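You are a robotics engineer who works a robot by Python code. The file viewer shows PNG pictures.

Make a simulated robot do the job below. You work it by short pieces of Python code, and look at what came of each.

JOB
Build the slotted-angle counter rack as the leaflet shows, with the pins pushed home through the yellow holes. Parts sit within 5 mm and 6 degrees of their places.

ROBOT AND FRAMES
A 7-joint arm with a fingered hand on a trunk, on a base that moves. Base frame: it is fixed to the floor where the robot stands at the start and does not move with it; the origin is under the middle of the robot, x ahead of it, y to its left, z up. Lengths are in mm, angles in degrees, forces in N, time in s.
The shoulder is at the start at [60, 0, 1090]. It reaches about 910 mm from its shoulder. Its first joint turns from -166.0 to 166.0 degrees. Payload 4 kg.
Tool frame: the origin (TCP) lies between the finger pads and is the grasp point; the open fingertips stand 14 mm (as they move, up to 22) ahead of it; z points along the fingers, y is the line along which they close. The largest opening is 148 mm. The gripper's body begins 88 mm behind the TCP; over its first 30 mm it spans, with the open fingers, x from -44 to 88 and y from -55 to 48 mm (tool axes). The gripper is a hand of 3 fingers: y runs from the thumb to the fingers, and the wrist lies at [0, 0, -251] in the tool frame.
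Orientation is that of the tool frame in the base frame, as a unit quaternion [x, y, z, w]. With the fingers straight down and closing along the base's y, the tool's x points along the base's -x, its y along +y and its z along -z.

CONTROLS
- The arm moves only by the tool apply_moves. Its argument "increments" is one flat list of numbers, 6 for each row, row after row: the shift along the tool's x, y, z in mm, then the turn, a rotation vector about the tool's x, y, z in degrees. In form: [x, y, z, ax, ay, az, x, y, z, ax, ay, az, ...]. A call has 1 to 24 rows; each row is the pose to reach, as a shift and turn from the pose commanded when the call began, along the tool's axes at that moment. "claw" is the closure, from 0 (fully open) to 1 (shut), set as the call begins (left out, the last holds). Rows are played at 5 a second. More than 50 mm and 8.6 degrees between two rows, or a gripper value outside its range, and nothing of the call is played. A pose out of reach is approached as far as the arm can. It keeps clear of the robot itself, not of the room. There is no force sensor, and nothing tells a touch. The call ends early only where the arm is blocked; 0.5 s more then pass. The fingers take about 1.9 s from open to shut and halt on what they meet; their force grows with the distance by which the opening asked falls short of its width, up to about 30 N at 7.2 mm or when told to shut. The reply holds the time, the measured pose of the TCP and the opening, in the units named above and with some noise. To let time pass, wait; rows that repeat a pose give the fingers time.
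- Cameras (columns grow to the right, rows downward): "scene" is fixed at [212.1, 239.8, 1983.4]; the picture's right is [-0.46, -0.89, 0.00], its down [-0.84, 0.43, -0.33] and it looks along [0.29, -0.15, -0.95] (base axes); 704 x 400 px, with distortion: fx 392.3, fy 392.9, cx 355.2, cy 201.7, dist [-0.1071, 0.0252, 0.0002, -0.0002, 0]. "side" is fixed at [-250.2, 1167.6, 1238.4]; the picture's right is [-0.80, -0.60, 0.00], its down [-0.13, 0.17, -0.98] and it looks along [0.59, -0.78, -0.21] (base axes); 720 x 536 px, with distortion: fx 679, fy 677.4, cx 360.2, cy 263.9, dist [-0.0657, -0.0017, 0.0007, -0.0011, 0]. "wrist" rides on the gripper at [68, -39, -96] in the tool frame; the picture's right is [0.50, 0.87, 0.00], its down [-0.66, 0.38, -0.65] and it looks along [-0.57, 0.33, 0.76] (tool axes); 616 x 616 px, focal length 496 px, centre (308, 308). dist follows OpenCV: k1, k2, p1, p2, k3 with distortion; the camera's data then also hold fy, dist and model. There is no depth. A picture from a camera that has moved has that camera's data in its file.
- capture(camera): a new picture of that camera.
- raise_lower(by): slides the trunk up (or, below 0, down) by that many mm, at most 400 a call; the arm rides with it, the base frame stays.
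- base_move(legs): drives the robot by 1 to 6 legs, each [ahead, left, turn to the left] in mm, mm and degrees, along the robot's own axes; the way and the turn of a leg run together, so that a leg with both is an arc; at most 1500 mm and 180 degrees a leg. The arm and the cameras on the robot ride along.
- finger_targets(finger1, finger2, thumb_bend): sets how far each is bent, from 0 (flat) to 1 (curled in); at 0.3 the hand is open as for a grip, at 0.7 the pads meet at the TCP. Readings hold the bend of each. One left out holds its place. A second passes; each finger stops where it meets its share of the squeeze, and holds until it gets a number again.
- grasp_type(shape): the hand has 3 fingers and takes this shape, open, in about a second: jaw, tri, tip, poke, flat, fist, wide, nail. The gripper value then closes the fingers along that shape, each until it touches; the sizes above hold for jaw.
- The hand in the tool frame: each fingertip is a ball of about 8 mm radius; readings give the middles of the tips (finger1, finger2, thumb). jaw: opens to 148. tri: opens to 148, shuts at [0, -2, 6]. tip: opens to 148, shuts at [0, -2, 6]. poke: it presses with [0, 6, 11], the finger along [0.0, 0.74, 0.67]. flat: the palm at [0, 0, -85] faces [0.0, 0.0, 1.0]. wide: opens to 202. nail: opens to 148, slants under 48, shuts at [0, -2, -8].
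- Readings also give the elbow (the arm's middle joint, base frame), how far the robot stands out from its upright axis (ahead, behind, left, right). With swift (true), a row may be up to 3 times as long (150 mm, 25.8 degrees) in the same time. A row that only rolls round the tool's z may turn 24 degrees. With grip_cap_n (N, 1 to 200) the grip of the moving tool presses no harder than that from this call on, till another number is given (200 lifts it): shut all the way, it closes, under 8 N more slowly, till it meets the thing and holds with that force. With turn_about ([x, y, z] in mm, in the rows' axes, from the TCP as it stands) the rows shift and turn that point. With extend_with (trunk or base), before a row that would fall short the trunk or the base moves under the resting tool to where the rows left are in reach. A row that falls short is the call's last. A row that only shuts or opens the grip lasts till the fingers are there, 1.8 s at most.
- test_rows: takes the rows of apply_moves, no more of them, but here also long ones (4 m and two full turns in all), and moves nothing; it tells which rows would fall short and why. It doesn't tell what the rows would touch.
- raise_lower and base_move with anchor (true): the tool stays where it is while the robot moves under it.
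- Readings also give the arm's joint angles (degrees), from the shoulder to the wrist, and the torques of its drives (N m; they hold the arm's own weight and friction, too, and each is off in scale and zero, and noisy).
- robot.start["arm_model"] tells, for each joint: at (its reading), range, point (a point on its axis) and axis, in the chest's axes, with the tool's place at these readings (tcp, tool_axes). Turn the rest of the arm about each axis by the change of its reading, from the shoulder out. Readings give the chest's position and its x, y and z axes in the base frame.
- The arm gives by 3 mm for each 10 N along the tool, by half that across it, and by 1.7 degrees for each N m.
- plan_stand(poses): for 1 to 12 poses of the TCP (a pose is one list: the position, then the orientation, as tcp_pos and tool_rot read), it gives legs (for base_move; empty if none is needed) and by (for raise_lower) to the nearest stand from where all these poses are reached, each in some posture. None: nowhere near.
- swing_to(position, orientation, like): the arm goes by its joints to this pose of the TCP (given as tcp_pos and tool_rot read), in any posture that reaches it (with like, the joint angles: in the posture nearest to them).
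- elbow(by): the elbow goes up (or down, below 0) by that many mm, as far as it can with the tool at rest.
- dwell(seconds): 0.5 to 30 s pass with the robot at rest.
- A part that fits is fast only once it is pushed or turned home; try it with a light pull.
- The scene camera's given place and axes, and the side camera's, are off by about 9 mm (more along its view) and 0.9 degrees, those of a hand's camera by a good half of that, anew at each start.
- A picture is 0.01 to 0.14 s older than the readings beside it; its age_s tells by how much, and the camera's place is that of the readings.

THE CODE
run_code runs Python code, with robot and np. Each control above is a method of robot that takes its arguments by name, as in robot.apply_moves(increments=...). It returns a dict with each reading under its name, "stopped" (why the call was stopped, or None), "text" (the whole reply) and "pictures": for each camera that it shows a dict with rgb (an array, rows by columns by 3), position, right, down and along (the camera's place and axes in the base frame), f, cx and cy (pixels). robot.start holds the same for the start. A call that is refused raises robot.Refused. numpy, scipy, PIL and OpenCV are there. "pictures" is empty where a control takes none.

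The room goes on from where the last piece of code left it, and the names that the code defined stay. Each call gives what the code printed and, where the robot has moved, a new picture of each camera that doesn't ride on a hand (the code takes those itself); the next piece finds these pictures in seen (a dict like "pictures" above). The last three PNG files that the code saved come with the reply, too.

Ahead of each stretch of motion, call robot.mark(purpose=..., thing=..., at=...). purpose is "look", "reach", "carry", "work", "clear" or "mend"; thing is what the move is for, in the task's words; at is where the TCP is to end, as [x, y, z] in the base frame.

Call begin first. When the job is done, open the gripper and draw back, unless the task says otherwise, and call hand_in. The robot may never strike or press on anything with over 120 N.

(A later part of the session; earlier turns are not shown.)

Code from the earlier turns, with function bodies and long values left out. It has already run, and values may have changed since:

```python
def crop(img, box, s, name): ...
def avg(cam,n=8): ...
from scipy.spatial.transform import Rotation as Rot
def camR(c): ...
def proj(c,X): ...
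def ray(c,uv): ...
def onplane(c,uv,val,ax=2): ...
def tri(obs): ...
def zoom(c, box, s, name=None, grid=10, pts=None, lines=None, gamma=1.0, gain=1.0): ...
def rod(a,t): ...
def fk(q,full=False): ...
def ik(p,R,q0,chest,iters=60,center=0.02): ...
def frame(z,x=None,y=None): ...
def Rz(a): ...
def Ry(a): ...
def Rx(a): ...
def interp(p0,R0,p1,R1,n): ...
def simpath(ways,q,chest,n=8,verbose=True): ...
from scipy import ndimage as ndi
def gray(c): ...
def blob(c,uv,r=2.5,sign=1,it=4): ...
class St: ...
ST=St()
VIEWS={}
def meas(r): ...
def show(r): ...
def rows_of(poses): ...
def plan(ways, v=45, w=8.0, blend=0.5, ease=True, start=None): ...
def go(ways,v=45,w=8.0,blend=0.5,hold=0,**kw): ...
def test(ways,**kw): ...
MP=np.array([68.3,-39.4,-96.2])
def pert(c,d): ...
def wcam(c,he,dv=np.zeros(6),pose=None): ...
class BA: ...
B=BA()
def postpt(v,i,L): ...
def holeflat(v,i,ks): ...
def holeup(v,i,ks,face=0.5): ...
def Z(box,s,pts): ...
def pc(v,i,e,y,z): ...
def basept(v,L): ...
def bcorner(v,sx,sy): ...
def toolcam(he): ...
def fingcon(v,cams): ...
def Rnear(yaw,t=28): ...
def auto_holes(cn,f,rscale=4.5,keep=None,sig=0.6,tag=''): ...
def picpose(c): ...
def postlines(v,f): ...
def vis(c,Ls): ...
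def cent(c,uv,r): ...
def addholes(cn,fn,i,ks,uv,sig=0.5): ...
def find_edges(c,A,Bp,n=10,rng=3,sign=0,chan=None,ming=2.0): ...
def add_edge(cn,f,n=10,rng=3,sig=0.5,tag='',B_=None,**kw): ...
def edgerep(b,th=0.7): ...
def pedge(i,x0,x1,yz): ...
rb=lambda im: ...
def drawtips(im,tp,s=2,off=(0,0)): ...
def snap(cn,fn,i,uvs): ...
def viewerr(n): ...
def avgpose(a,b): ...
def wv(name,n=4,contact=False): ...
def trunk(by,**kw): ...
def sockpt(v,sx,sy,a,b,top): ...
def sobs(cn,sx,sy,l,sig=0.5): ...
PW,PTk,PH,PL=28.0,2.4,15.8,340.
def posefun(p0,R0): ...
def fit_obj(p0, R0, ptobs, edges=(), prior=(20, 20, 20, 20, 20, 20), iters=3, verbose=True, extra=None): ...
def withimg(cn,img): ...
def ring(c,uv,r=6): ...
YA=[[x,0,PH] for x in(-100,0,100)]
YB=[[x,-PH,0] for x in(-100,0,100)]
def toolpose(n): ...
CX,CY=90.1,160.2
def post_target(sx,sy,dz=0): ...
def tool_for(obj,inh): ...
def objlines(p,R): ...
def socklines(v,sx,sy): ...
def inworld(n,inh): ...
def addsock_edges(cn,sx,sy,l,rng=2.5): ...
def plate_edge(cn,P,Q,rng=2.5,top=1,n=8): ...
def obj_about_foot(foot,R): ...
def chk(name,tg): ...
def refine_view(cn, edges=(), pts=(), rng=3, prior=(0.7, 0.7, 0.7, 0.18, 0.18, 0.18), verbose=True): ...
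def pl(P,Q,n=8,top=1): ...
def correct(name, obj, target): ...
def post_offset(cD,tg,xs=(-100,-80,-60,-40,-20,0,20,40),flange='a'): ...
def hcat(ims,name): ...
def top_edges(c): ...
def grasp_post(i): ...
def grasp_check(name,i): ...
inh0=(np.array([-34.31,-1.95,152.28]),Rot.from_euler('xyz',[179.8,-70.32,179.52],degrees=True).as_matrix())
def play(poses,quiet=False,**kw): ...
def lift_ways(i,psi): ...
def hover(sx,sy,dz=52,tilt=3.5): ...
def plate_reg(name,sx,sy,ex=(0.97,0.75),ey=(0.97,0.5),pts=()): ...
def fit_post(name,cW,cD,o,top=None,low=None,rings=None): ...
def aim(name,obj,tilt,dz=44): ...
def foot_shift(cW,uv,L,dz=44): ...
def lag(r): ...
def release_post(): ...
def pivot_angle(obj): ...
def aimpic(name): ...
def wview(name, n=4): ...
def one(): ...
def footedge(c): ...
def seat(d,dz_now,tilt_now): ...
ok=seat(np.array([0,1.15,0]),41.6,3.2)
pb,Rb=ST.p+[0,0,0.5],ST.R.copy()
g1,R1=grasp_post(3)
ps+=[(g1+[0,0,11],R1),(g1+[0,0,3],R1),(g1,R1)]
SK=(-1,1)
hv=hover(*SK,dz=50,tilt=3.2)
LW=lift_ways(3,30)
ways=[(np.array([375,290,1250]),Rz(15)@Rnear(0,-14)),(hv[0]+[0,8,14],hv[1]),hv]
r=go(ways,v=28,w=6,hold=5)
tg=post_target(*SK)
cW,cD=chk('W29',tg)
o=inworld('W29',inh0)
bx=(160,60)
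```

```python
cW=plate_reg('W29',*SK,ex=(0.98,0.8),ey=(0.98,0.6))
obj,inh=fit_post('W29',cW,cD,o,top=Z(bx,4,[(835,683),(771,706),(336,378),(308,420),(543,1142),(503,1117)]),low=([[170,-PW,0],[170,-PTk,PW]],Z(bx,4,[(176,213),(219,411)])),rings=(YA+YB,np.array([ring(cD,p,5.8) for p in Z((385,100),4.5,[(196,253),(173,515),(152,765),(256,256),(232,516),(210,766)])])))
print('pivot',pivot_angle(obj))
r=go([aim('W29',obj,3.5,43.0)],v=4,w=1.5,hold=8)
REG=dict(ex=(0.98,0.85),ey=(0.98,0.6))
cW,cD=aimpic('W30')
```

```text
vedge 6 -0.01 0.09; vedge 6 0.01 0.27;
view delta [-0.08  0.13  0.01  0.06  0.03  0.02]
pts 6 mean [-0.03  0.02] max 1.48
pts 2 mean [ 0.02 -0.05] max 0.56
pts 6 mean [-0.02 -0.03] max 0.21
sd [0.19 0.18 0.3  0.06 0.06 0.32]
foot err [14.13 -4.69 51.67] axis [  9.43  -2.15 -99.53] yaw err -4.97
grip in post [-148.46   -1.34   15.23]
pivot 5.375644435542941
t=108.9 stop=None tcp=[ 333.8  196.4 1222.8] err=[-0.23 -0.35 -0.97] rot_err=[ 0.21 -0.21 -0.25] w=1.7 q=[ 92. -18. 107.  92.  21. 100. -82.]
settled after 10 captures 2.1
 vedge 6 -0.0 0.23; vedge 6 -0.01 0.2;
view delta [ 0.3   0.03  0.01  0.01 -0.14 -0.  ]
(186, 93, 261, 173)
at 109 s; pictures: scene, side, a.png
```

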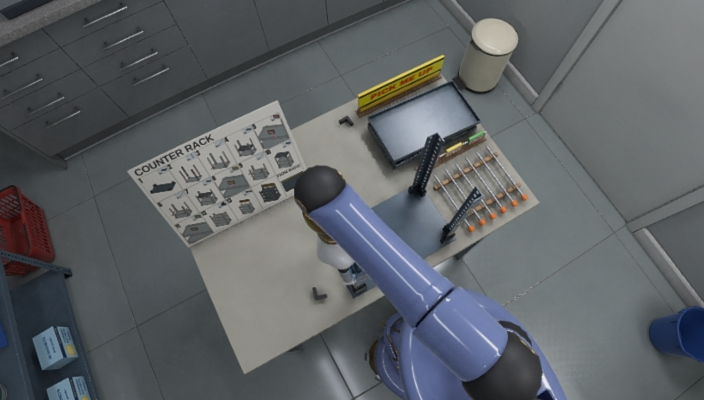

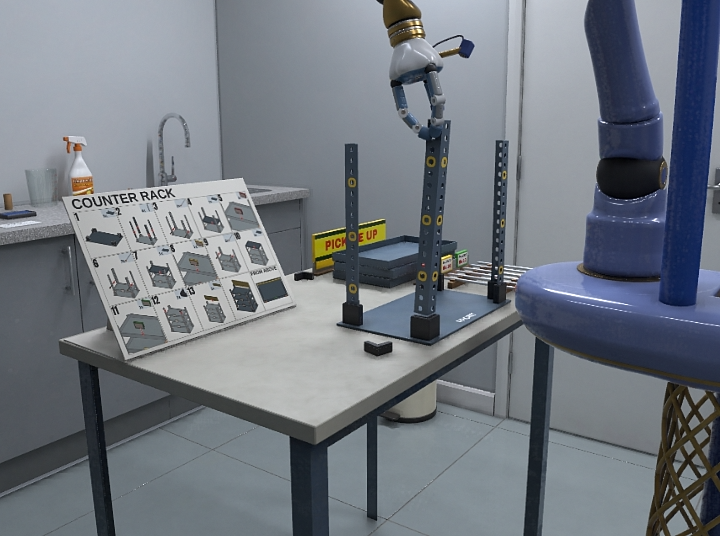

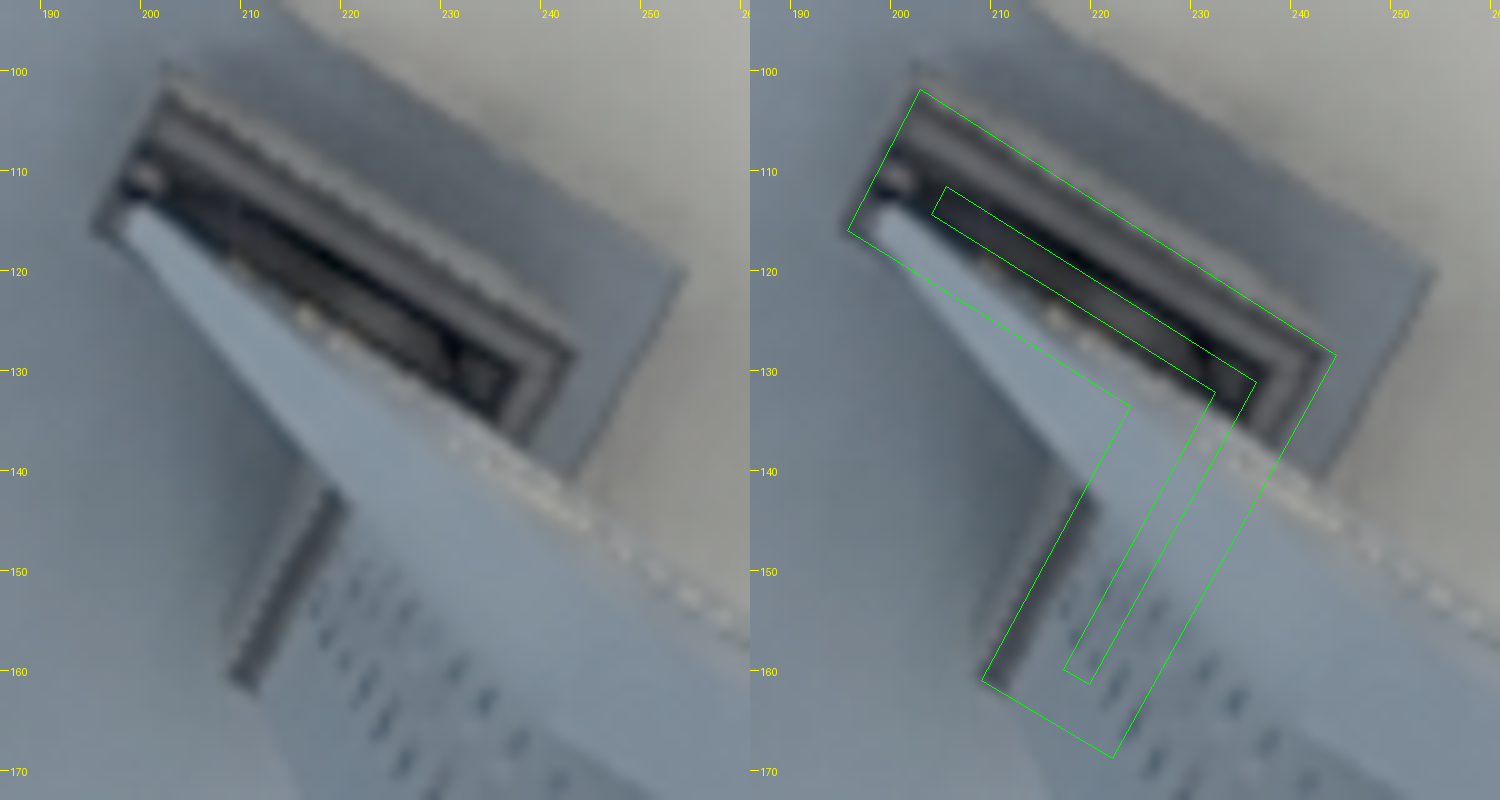

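```python
d=foot_shift(cW,(199.8,113.2),[170,-PW,0],43); foot_shift(cW,(211.3,161.8),[170,-PTk,PW],44.7)
r=go([(ST.p+d+[0,0,-0.7],ST.R)],v=2,hold=5)
cW,cD=aimpic('W31')
```

```text
foot off by [ 3.5  -3.23  0.  ]
foot off by [ 3.76 -3.58  0.  ]
t=110.8 stop=None tcp=[ 330.7  199.7 1223. ] err=[ 0.17 -0.28 -0.07] rot_err=[ 0.21 -0.21 -0.25] w=1.7 q=[ 91. -17. 107.  93.  21. 100. -81.]
settled after 3 captures 1.5
 vedge 6 0.0 0.13; vedge 6 -0.01 0.34;
view delta [ 0.32 -0.03  0.01 -0.01 -0.15 -0.  ]
(181, 94, 256, 174)
at 111 s; pictures: scene, side, a.png
```

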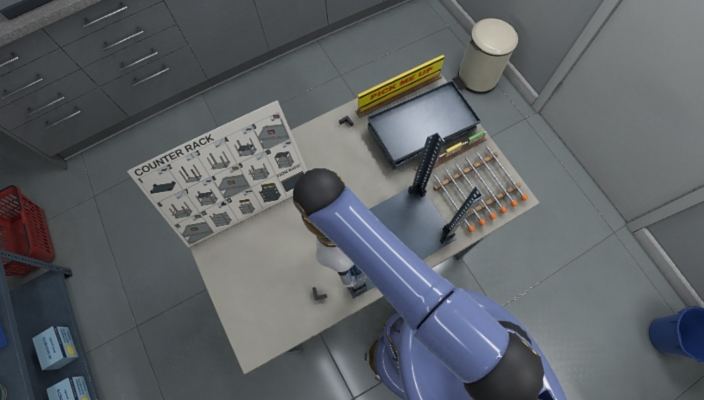

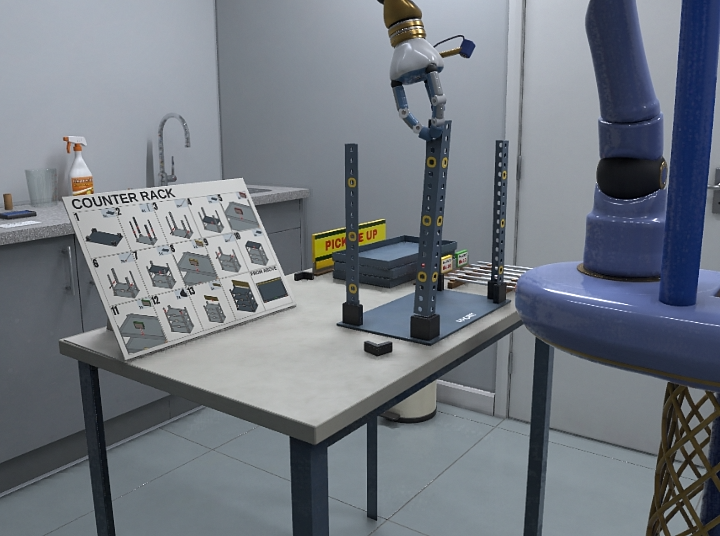

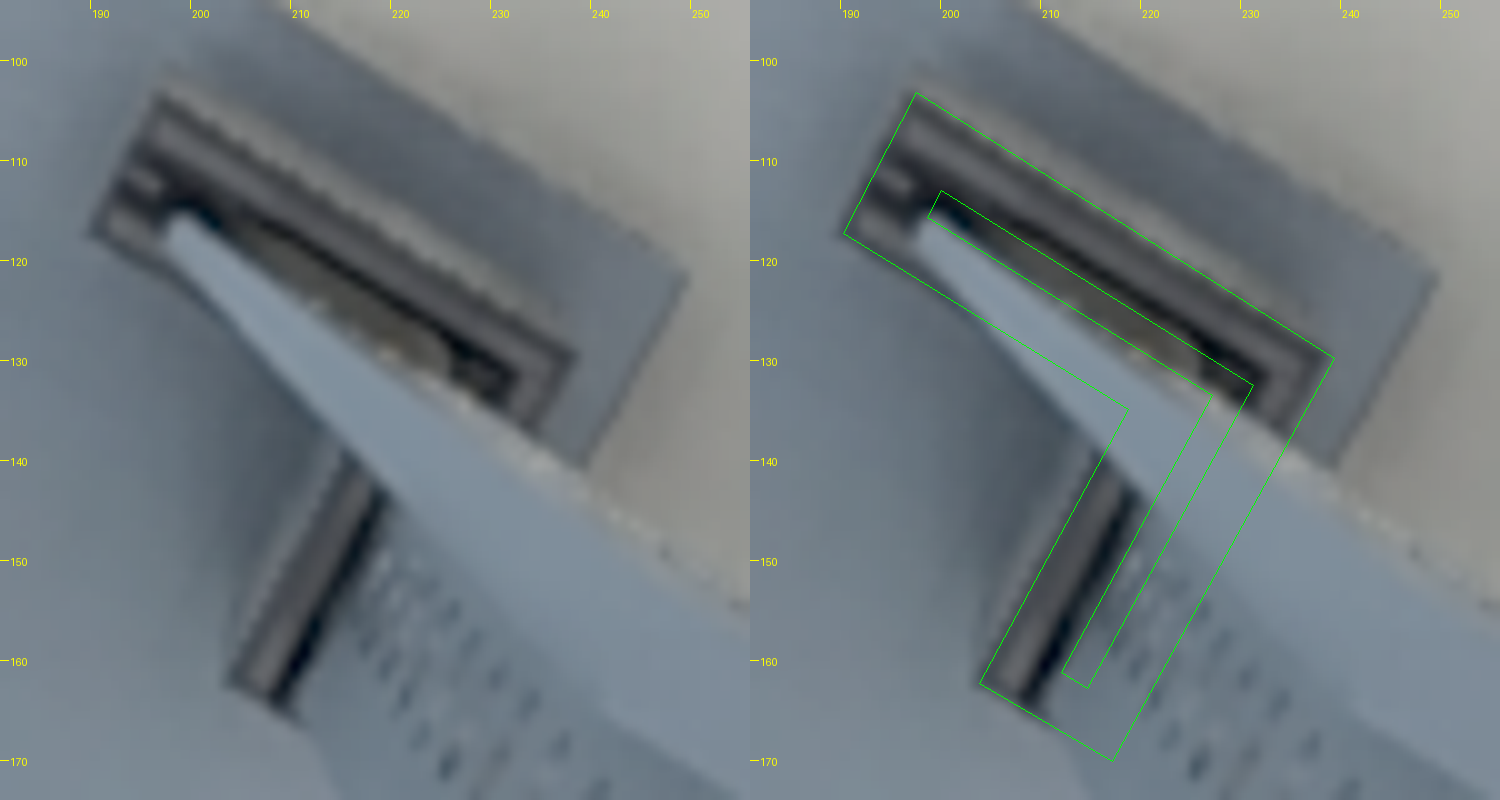

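```python
robot.mark(purpose='work',thing='seat the fourth post in its socket',at=[353,198,1180])
d=foot_shift(cW,(198.7,115.2),[170,-PW,0],42.3)+[-0.2,0,0]
ok=seat(d,42.3,4.5)
cW,cD=chk('W32',tg)
if ok: print(np.array([ring(cD,p,5.8)-p for p in proj(cD,tg[0]+np.array(YA+YB)@tg[1].T)]))
zoom(cD,(385,100,465,350),3.5,'c.png',gamma=0.6,lines=objlines(*tg))
```

```text
foot off by [ 2.11 -0.15  0.  ]
t=112.1 stop=None tcp=[ 327.6  199.6 1213.3] err=[-0.62 -0.53 -0.97] rot_err=[ 0.21 -0.21 -0.25] w=1.7 q=[ 90. -17. 106.  94.  20.  99. -81.]
t=114.0 stop=None tcp=[ 353.2  200.2 1185.4] err=[-0.04 -0.58  0.33] rot_err=[ 0.04 -0.22  0.12] w=1.5 q=[ 98. -24. 110.  94.  24.  97. -87.]
t=114.8 stop=None tcp=[ 353.2  200.1 1179. ] err=[-0.04 -0.68  2.43] rot_err=[ 0.05 -0.11  0.24] w=1.7 q=[ 98. -24. 110.  95.  25.  96. -88.]
[-0.18, 9.73, -0.8, -4.95, -0.05, -0.19, -0.06]
settled after 5 captures 1.8
[[-0.9   0.41]
 [-0.64  0.34]
 [-0.48  0.17]
 [-0.62  0.27]
 [-0.49  0.27]
 [-0.11 -0.21]]
at 115 s; pictures: scene, side, c.png
```

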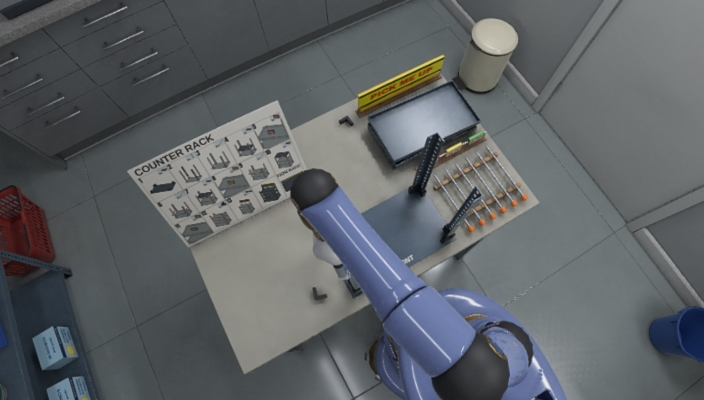

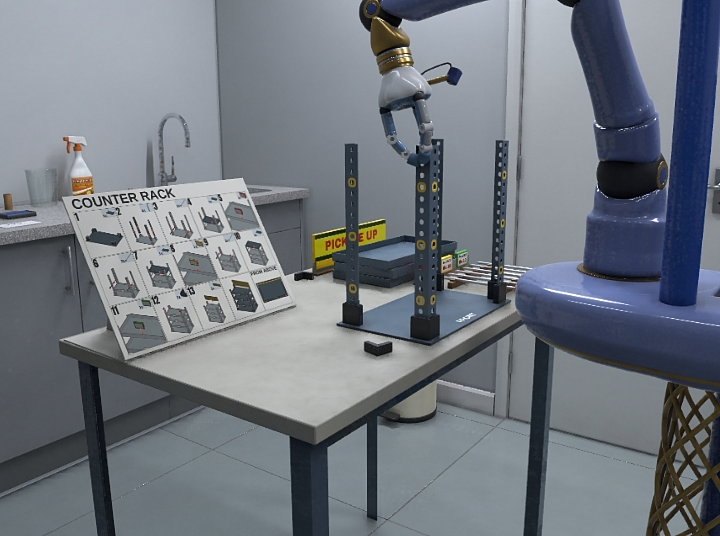

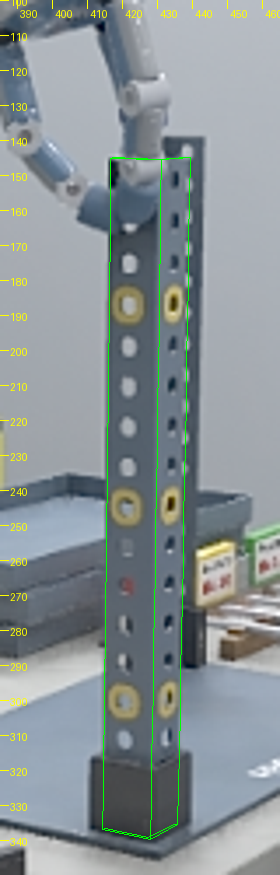

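```python
robot.mark(purpose='clear',thing='fourth post',at=list(np.round(ST.p+[0,0,60])))
pb,Rb=ST.p+[-0.7,-0.5,3.5],ST.R.copy(); r=play([(pb,Rb)]*4,claw=0.85)
r=go([(pb+[3,0,60],Rb)],v=25)
W33=wv('W33')
zoom(VIEWS['W14'],(0,0,616,616),2,'a.png',grid=40)
zoom(VIEWS['W33'],(0,0,616,616),1.5,'b.png',grid=40)
```

```text
t=116.1 stop=None tcp=[ 353.1  199.8 1179.3] err=[ 0.56 -0.48 -0.77] rot_err=[ 0.05 -0.11  0.24] w=25.0 q=[ 98. -24. 110.  95.  25.  96. -88.]
t=117.5 stop=None tcp=[ 354.3  199.5 1239. ] err=[-1.24 -0.78 -1.07] rot_err=[ 0.06 -0.22  0.24] w=23.7 q=[100. -22. 110.  85.  23. 106. -85.]
settled after 3 captures 3.2
at 117 s; pictures: scene, side, a.png, b.png
```

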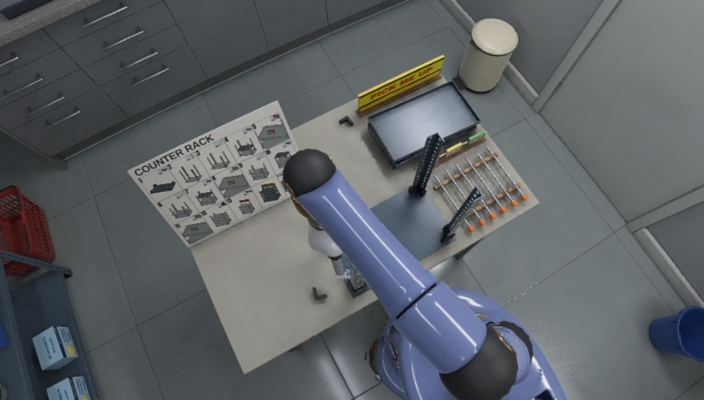

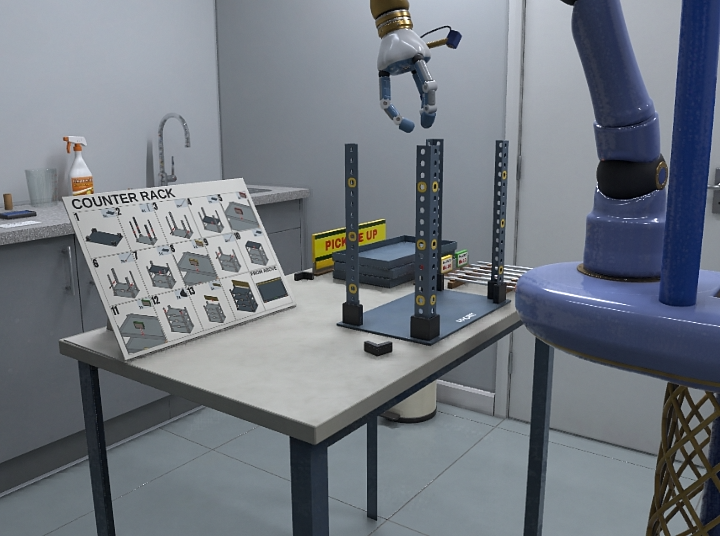

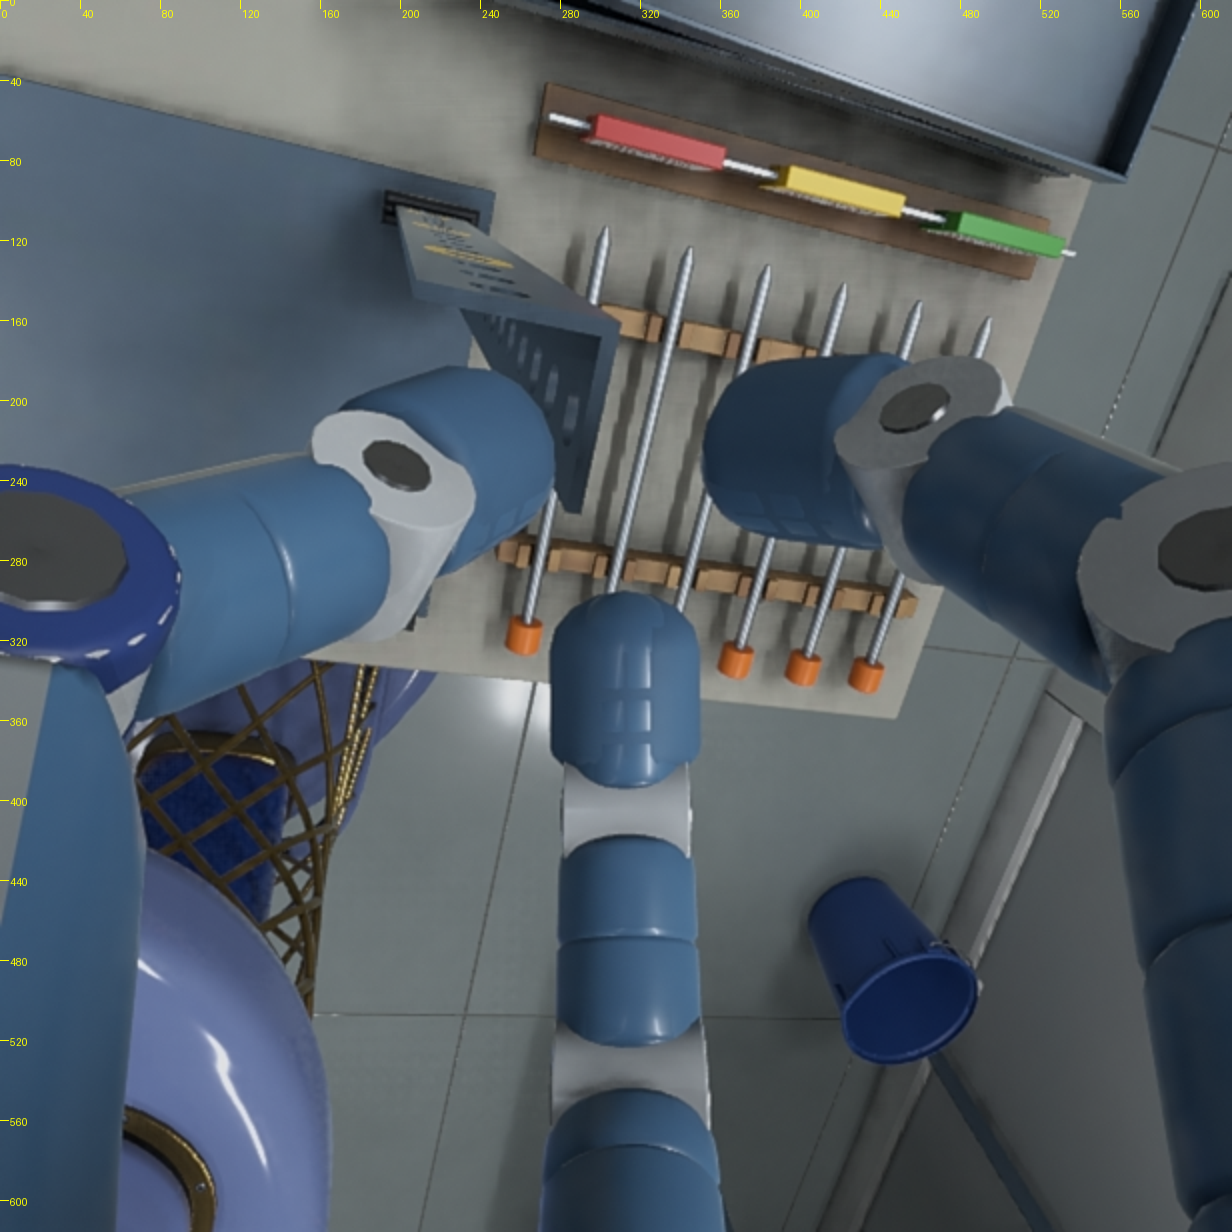

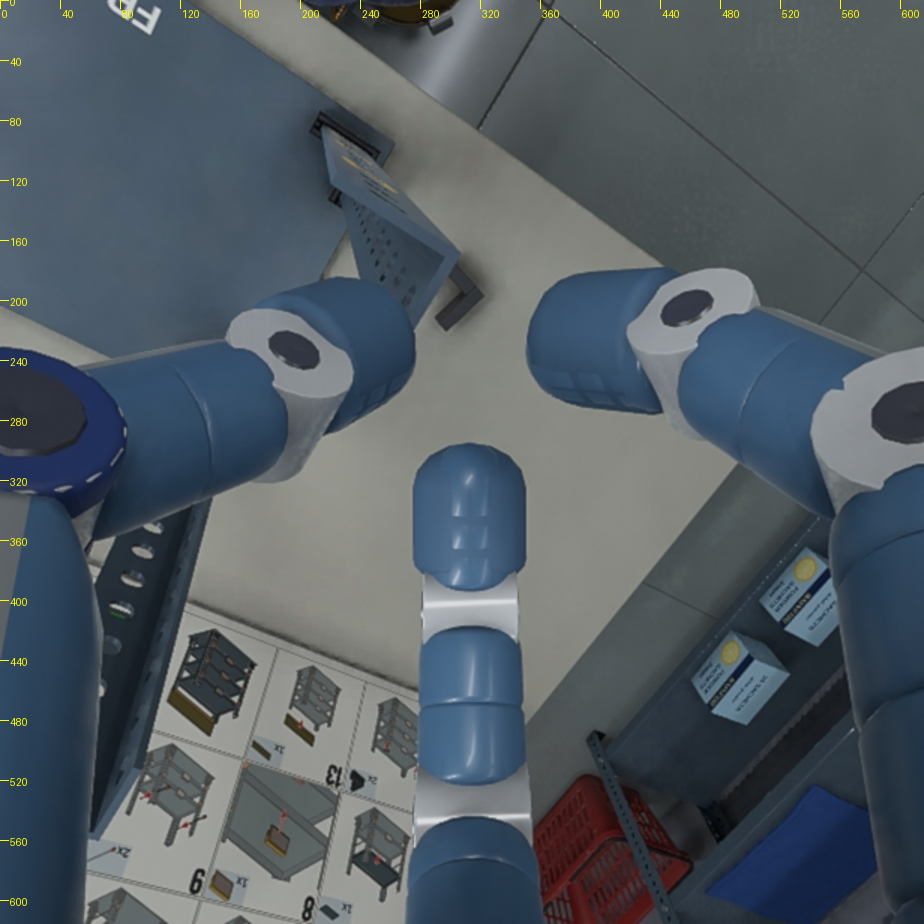

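```python
c14=refine_view('W14',[pl((1,-0.95),(1,-0.1))],[(bcorner(B.v,1,-1),(247.6,96))])
c0=B.cam('W0'); c7=B.cam('W7'); cS=B.cam('S'); cDD=B.cam('D')
def ocent(c,uv,r):
    im=c['f32']; g=im[...,0]-im[...,2]; u,v=uv; ys,xs=np.mgrid[-r:r+.01:0.25,-r:r+.01:0.25]
    val=ndi.map_coordinates(g,[v-.5+ys,u-.5+xs],order=1); lab,_=ndi.label(val>max(45,val.max()*0.42)); n=val.shape[0]//2; m=lab==lab[n,n]
    return np.array([u+xs[m].mean(),v+ys[m].mean()])
h0=[(283,159),(238,136),(192,113),(141,87),(85,59),(26,29)]; h14=[(262,318),None,None,(368,331),(402,334),(433,338)]
t0=Z((0,0),3.6,[(714,1146),(583,1102),(447,1051),(301,997),(144,938)]); t14=np.array([(605,225),(690,246),(768,264),(844,283),(920,299),(990,317)])/2
PINS=[]
for i in range(6):
    a=ocent(c0,h0[i],22)
    if h14[i]: X,e=tri([(c0,a),(c14,ocent(c14,h14[i],14))])
    else: X,e=onplane(c0,a,871.5),None
    T,e2=tri([(c0,t0[i]),(c14,t14[i])]) if i<5 else (onplane(c14,t14[i],871.5),None)
    PINS.append((X,T)); print(i,X,e,T,e2,np.linalg.norm(T-X).round(1),np.degrees(np.arctan2(*(T-X)[1::-1])).round(2))
a=zoom(c14,(240,255,300,335),10,gamma=0.8); b=zoom(c14,(320,112,380,192),10,gamma=0.8); hcat([a,b],'a.png')
print('mm/px',(PINS[0][0]-c14['position'])@c14['along']/c14['f'],(PINS[1][1]-c14['position'])@c14['along']/c14['f'])
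print('rests',onplane(c14,(256,275),866),onplane(c14,(320,162),866),onplane(c14,(452,303),866),'table edge',onplane(c14,(448,358),850.6),onplane(c14,(160,330),850.6))
```

```text
vedge 8 -0.01 0.15; vpt [-0.08 -0.1 ];
view delta [ 0.06  0.36 -0.03  0.18 -0.02  0.01]
0 [ 334.92 -188.38  873.13] [array([0., 0.]), array([ 0., -0.])] [ 537.87 -182.15  869.97] [array([ 0.2, -0. ]), array([ 0.3, -0. ])] 203.1 1.76
1 [ 336.66 -228.05  871.5 ] None [ 538.5  -221.85  872.18] [array([-0.1,  0. ]), array([-0.1,  0. ])] 201.9 1.76
2 [ 337.58 -266.91  871.5 ] None [ 539.8  -261.03  871.37] [array([-0.,  0.]), array([-0.,  0.])] 202.3 1.67
3 [ 338.03 -306.94  873.06] [array([-0.4, -0. ]), array([-0.2,  0. ])] [ 540.5  -300.97  871.48] [array([ 0.1, -0. ]), array([ 0.1, -0. ])] 202.6 1.69
4 [ 339.16 -347.94  872.85] [array([-0.4, -0. ]), array([-0.2,  0. ])] [ 542.42 -342.46  870.36] [array([-0.4,  0. ]), array([-0.3,  0. ])] 203.3 1.54
5 [ 340.22 -387.96  872.72] [array([-0.5, -0. ]), array([-0.3, -0. ])] [ 542.99 -382.6   871.5 ] None 202.8 1.51
mm/px 1.0335054721864068 0.9102575589379902
rests [ 378.62 -173.38  866.  ] [ 499.68 -209.59  866.  ] [ 384.18 -399.    866.  ] table edge [ 308.25 -431.73  850.6 ] [296.31 -89.82 850.6 ]
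at 117 s; pictures: a.png
```

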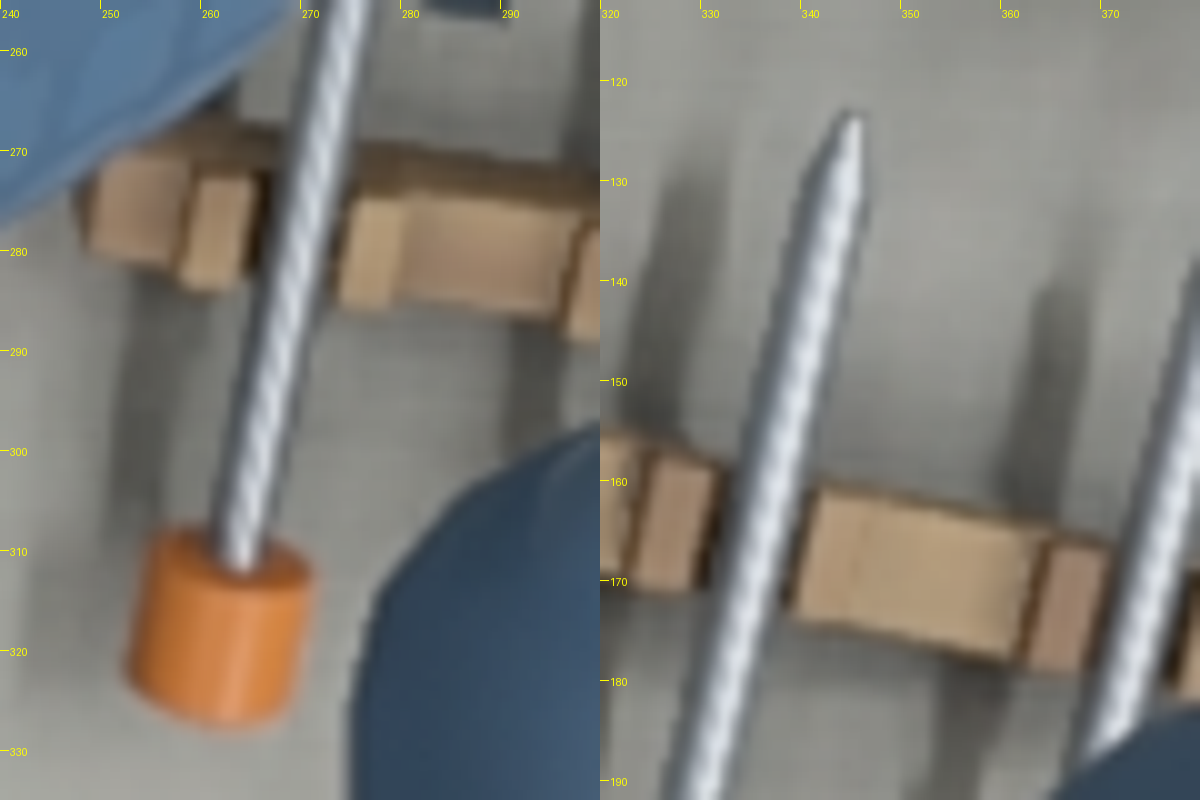

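```python
cc=toolcam(B.v['he'])
# joint discs of the thumb (on its +x side) in three hand pictures
for nm,dj,mj in [('W3 r14.3',(428,478),(83,558)),('W5 r18',(403,467),(35,550)),('W14 r19',(397,465),(15,550)),('W6 r8.8',(479,504),(146,576))]:
    print(nm,[np.round(onplane(cc,np.array(p)/2,x,0),1) for p,x in((dj,8),(mj,10))])
# outline of the thumb tip in the mid plane
for p in [(340,408),(400,378),(455,367),(500,375),(535,402),(553,450),(550,490),(525,525),(440,578)]:
    print(np.round(onplane(cc,np.array(p)/2,0,0),1),end=' ')
D33=avg('side',8); cD=withimg('D',D33)
zoom(cD,(365,40,475,140),10,'a.png',gamma=0.8,pts=[ST.p+ST.R@np.array(t) for t in ST.last['fingertips']])
print(ST.last['fingertips'])
X=[onplane(cD,p,-0+0,1) for p in [(515,315)]]
print('platform', tri([(cS,(440,292)),(cD,(530,300))]))
for uv in [(515,300),(515,325),(680,304)]: print(ray(cD,uv))
```

```text
W3 r14.3 [array([  8. , -26.3, -13.5]), array([ 10. , -47.2, -41.4])]
W5 r18 [array([  8. , -28.8, -13.6]), array([ 10. , -49.8, -42.2])]
W14 r19 [array([  8. , -29.4, -13.7]), array([ 10. , -50.8, -42.9])]
W6 r8.8 [array([  8., -21., -14.]), array([ 10. , -43.4, -40.9])]
[  0.  -35.8   3.7] [  0.  -30.8  15.3] [  0.  -24.7  24. ] [  0.  -18.7  27.6] [  0.  -13.3  25.1] [  0.  -10.2  15.7] [  0.  -10.1   6.7] [ -0.  -12.9  -2.3] [ -0.  -21.2 -16.8] [[17.4, 9.1, 5.5], [-16.2, 10.2, 6.2], [-0.2, -18.8, 4.8]]
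platform (array([227.34,  -1.25, 903.68]), [array([-1.3, -0.9]), array([ 2.3, -0.1])])
(array([-259.01, 1179.42, 1242.5 ]), array([ 0.39, -0.88, -0.26]))
(array([-259.01, 1179.42, 1242.5 ]), array([ 0.38, -0.88, -0.29]))
(array([-259.01, 1179.42, 1242.5 ]), array([ 0.18, -0.95, -0.25]))
at 117 s; pictures: a.png
```

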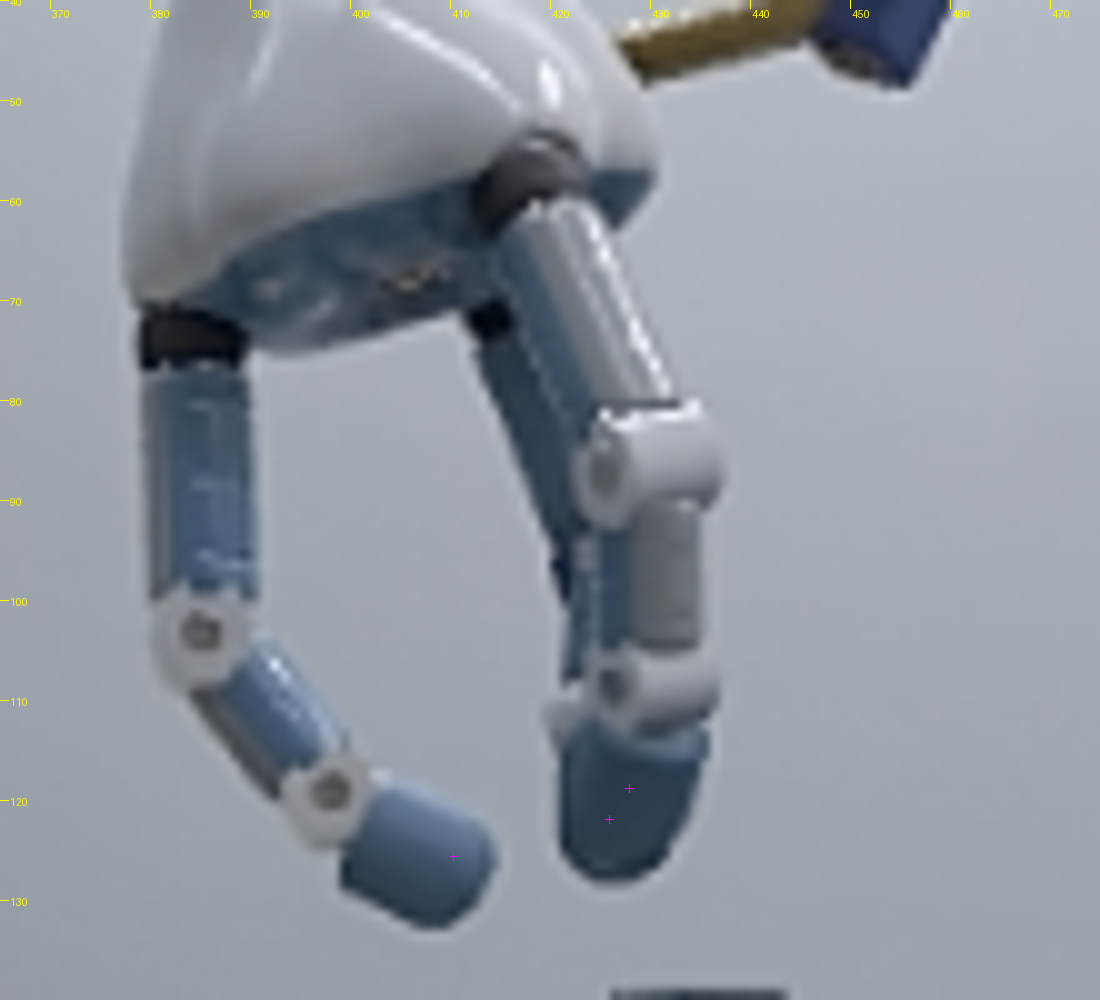

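```python
for uv in [(100,610),(200,610),(260,610),(400,610),(470,520),(520,610),(180,500)]: print(uv,np.round(onplane(c14,uv,0)))
for uv in [(0,610),(150,610),(235,530),(420,520),(385,560)]: print('W7',uv,np.round(onplane(c7,uv,0)))
UP1=np.array([np.cos(np.radians(30)),np.sin(np.radians(30)),0])   # finger1 direction in the tool frame
def Rpin(pitch,yaw,roll=0):
    # tool z along the pin (pitch>0: pointing down), finger1 on top
    A=np.c_[UP1,np.cross([0,0,1],UP1),[0,0,1]]
    Bm=Rz(yaw)@Ry(pitch)@Rx(roll)@np.c_[[0,0,1],[0,-1,0],[1,0,0]]
    return Bm@A.T
print(Rpin(0,0)@MP, np.linalg.det(Rpin(0,0)))
def hole(sx,sy,lev,face=0.0):
    return basept(B.v,[sx*(CX-face),sy*(CY-PH),B.v['bd'][2]+70+100*lev])[0]
print(hole(-1,-1,0),hole(1,-1,0),hole(-1,1,0),hole(1,1,0))
yw=B.v['base'][2]
def lane(sy,lev,s):  # TCP with the head's face s mm before the front post
    R=Rpin(-5,yw); return hole(-1,sy,lev)-Rz(yw)[:,0]*(s+9.5)-R[:,2]*6,R
for ch in ([-450,-110,1148.],[-430,-110,1050.]):
    ch=np.array(ch); print(ch)
    q,e,er,P=ik(PINS[0][0],Rpin(18,yw),[10,40,0,90,0,-40,60],ch); print(np.round(q),e)
    ways=[(PINS[0][0],Rpin(18,yw)),lane(-1,0,205),lane(-1,0,0),(PINS[1][0],Rpin(18,yw)),lane(1,0,205),lane(1,0,0),(PINS[5][0],Rpin(18,yw)),lane(1,2,205),lane(1,2,0),lane(-1,2,205)]
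    simpath(ways,q,ch)
```

```text
(100, 610) [-1289.   -37.     0.]
(200, 610) [-1303.  -402.     0.]
(260, 610) [-1313.  -644.     0.]
(400, 610) [-1339. -1283.     0.]
(470, 520) [ -808. -1422.     0.]
(520, 610) [-1365. -1936.     0.]
(180, 500) [-754. -245.    0.]
W7 (0, 610) [-1376.  -155.     0.]
W7 (150, 610) [-1242.  -652.     0.]
W7 (235, 530) [-768. -779.    0.]
W7 (420, 520) [ -490. -1448.     0.]
W7 (385, 560) [ -725. -1430.     0.]
[-96.2   68.27  39.45] 1.0
[ 344.52 -108.63  926.62] [ 524.66 -103.96  926.62] [337.05 180.08 926.62] [517.19 184.74 926.62]
[-450. -110. 1148.]
[ 12.  70.   3.  86. -15. -48.  64.] 1.632702903446565e-13
[ 335. -188.  873.] q [ 13.  70.   4.  86. -15. -48.  63.] worst 0.0 elbow [ -69. -179. 1230.] wrist [  97. -195.  951.]
[ 124. -114.  926.] q [  17.   73.   12.  127.  -17. -110.   43.] worst 0.0 elbow [ -71. -201. 1215.] wrist [-125. -121.  904.]
[ 329. -109.  926.] q [ 19.  79.  24.  87. -17. -74.  41.] worst 0.0 elbow [ -67. -205. 1181.] wrist [  79. -115.  904.]
[ 337. -228.  872.] q [ 27.  73.  18.  83. -23. -43.  52.] worst 0.0 elbow [ -89. -251. 1214.] wrist [  98. -234.  949.]
[117. 174. 926.] q [ -17.   79.   32.  107.   17. -110.   31.] worst 0.0 elbow [ -75.    8. 1182.] wrist [-133.  168.  904.]
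[322. 180. 926.] q [-24.  83.  14.  66.  23. -71.  35.] worst 0.0 elbow [ -84.   34. 1154.] wrist [ 72. 173. 904.]
[ 340. -388.  873.] q [ 26.  79.  -7.  63. -45. -44.  93.] worst 0.0 elbow [ -90. -264. 1178.] wrist [ 102. -394.  950.]
[ 117.  174. 1126.] q [-28.  39.  22. 123.  41. -89.  36.] worst 0.0 elbow [-185.   15. 1387.] wrist [-133.  168. 1104.]
[ 322.  180. 1126.] q [-26.  55.   8.  83.  33. -61.  32.] worst 0.0 elbow [-127.   25. 1314.] wrist [  72.  173. 1104.]
[ 124. -114. 1126.] q [ -5.  30.  -8. 145.  -3. -90.  64.] worst 0.0 elbow [-191.  -97. 1422.] wrist [-125. -121. 1104.]
[-430. -110. 1050.]
[ 13.  54.   4.  99. -15. -45.  64.] 2.5460839292419616e-13
[ 335. -188.  873.] q [ 14.  54.   5.  99. -15. -44.  63.] worst 0.0 elbow [ -85. -178. 1220.] wrist [  97. -195.  951.]
[ 124. -114.  926.] q [  16.   54.   12.  142.  -11. -108.   47.] worst 0.0 elbow [ -87. -182. 1222.] wrist [-125. -121.  904.]
[ 329. -109.  926.] q [ 17.  61.  20. 102. -10. -74.  46.] worst 0.0 elbow [ -69. -187. 1185.] wrist [  79. -115.  904.]
[ 337. -228.  872.] q [ 27.  56.  17.  96. -21. -41.  56.] worst 0.0 elbow [ -99. -238. 1208.] wrist [  98. -234.  949.]
[117. 174. 926.] q [ -25.   58.   27.  120.   34. -105.   39.] worst 0.0 elbow [-102.   34. 1199.] wrist [-133.  168.  904.]
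[322. 180. 926.] q [-29.  65.   5.  82.  31. -69.  40.] worst 0.0 elbow [ -91.   49. 1157.] wrist [ 72. 173. 904.]
[ 340. -388.  873.] q [ 25.  63. -10.  78. -48. -46.  97.] worst 0.0 elbow [ -86. -249. 1172.] wrist [ 102. -394.  950.]
[ 117.  174. 1126.] q [-36.  21.  15. 125.  49. -76.  31.] worst 0.0 elbow [-249.  -10. 1350.] wrist [-133.  168. 1104.]
[ 322.  180. 1126.] q [-29.  42.   6.  87.  39. -54.  27.] worst 0.0 elbow [-152.   14. 1278.] wrist [  72.  173. 1104.]
[ 124. -114. 1126.] q [ -5.   6.  -8. 147.  -4. -70.  63.] worst 11.5 elbow [-297. -109. 1381.] wrist [-119. -121. 1108.]
at 117 s; pictures: none, as the robot has not moved
```

```python
def resync(r):
    ST.p,ST.R=meas(r); ST.last=r
def base(legs):
    r=robot.base_move(legs=legs); resync(r); show(r); print(r['robot x, y, heading'],r['chest position'],r['chest axes'][0]); 
    if r['stopped']: print(r['text'])
    return r
robot.mark(purpose='reach',thing='first pin',at=list(np.round(PINS[0][0])))
r=base([[-470,-110,0]])
r=robot.grasp_type(shape='tri'); ST.last=r; print(r['fingertips'],r['shape'])
ch=np.array(r['chest position'])
pre=(PINS[0][0]+[-130,-4,60],Rpin(18,yw))
q1,e,er,P=ik(*pre,[13,60,4,100,-15,-55,63],ch); print(np.round(q1),e)
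q0=np.array(r['joint angles'])
for s in np.linspace(0,1,9):
    p,R,P,A=fk(q0+(q1-q0)*s,True); print(np.round(p+ch),np.round(P[3]+ch),R[:,2])
```

```text
t=120.6 stop=None tcp=[-122.9   89.9 1240.1] err=[0. 0. 0.] rot_err=[0. 0. 0.] w=23.7 q=[100. -22. 110.  85.  23. 106. -85.]
[-479.3, -110.0, -0.1] [-479.2, -109.3, 1150.6] [1.0, -0.0016, 0.0005]
[[69.9, 40.1, 4.9], [-68.4, 40.1, 6.7], [0.8, -81.0, 7.1]] tri
[ 16.  54.   4. 114. -16. -60.  60.] 1.3406493525361332e-13
[-123.   92. 1239.] [-361.   21. 1457.] [-0.31 -0.02 -0.95]
[ -44.   49. 1265.] [-383.  -31. 1477.] [ 0.08  0.11 -0.99]
[  37.  -12. 1287.] [-385.  -88. 1486.] [ 0.39  0.19 -0.9 ]
[ 112.  -81. 1283.] [-368. -143. 1483.] [ 0.62  0.2  -0.76]
[ 176. -146. 1243.] [-333. -187. 1468.] [ 0.76  0.15 -0.64]
[ 220. -192. 1172.] [-286. -216. 1442.] [ 0.84  0.07 -0.54]
[ 240. -214. 1085.] [-233. -226. 1408.] [ 0.89 -0.   -0.46]
[ 234. -212. 1001.] [-181. -216. 1366.] [ 0.92 -0.02 -0.39]
[ 205. -192.  933.] [-136. -189. 1319.] [ 0.95  0.02 -0.31]
at 121 s; pictures: scene, side
```

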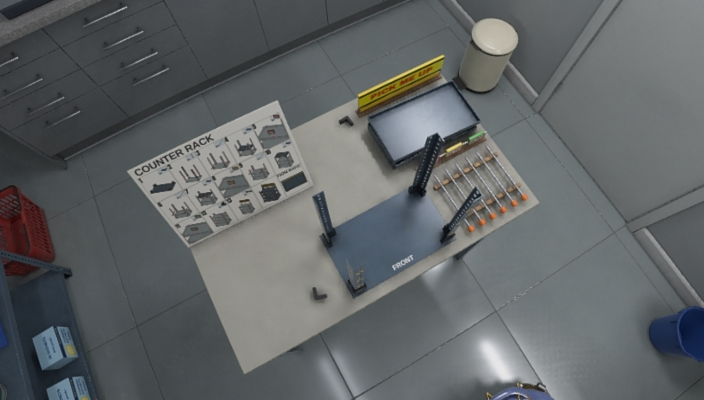

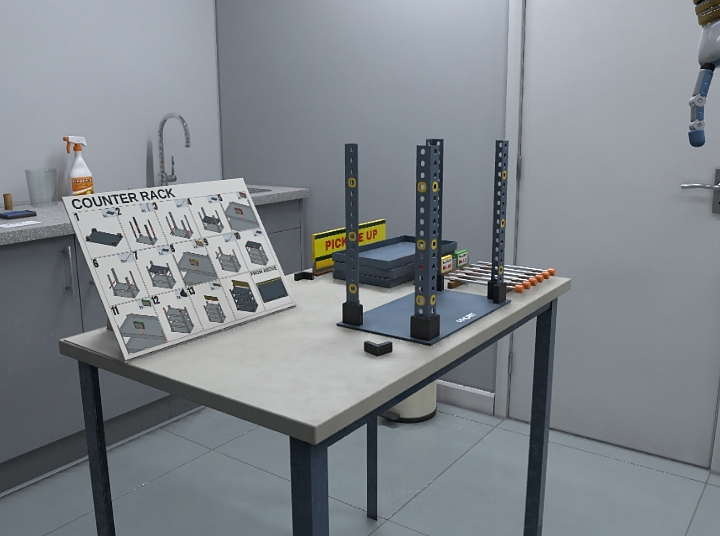

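```python
def swing(p,R,like):
    r=robot.swing_to(position=[float(x) for x in p],orientation=[float(x) for x in Rot.from_matrix(R).as_quat()],like=[float(x) for x in like])
    ST.p,ST.R=np.array(p,float),R; ST.last=r; show(r)
    if r['stopped']: print(r['text']); raise RuntimeError
    return r
Rp=Rpin(18,1.7)
p_=PINS[0][0]+[-215,-6,75]
q1,e,er,P=ik(p_,Rp,[13,50,4,120,-15,-65,63],ch); print(np.round(q1))
r=swing(p_,Rp,q1)
K0=np.array([335.0,-188.3,872.0])
r=go([(K0-Rp[:,2]*50+[0,0,3],Rp)],v=18,claw=0.85)
print(r['fingertips'])
W34=wv('W34'); c=B.cam('W34')
def pinlines(H,u,Lk=16):
    # H: centre of the head's face, u: direction to the tip
    a=np.cross(u,[0,0,1]);a/=np.linalg.norm(a);b=np.cross(a,u);t=np.linspace(0,2*np.pi,25)
    ring_=lambda s,r:H+u*s+r*(np.cos(t)[:,None]*a+np.sin(t)[:,None]*b)
    return [ring_(0,9),ring_(-Lk,9),ring_(187,3),ring_(195,1)]
u0=Rz(1.7)[:,0]
im=zoom(c,(0,0,616,616),2,None,grid=40,gamma=0.8,lines=pinlines(K0+u0*8,u0)); drawtips(im,r['fingertips']).save('a.png')
```

```text
[ 20.  48.   3. 132. -19. -71.  58.]
t=125.3 stop=None tcp=[ 119.6 -194.5  948.2] err=[-0.32 -0.12  0.07] rot_err=[ 0.16 -0.26  0.03] w=147.2 q=[ 19.  48.   2. 132. -19. -71.  58.]
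t=128.6 stop=None tcp=[ 288.2 -191.6  891.4] err=[ 0.73 -1.89  0.95] rot_err=[ 0.11 -0.2   0.27] w=22.6 q=[ 15.  66.   6.  93. -16. -50.  61.]
[[17.4, 10.2, 6.2], [-15.3, 9.5, 6.0], [0.0, -18.7, 6.1]]
at 129 s; pictures: scene, side, a.png
```

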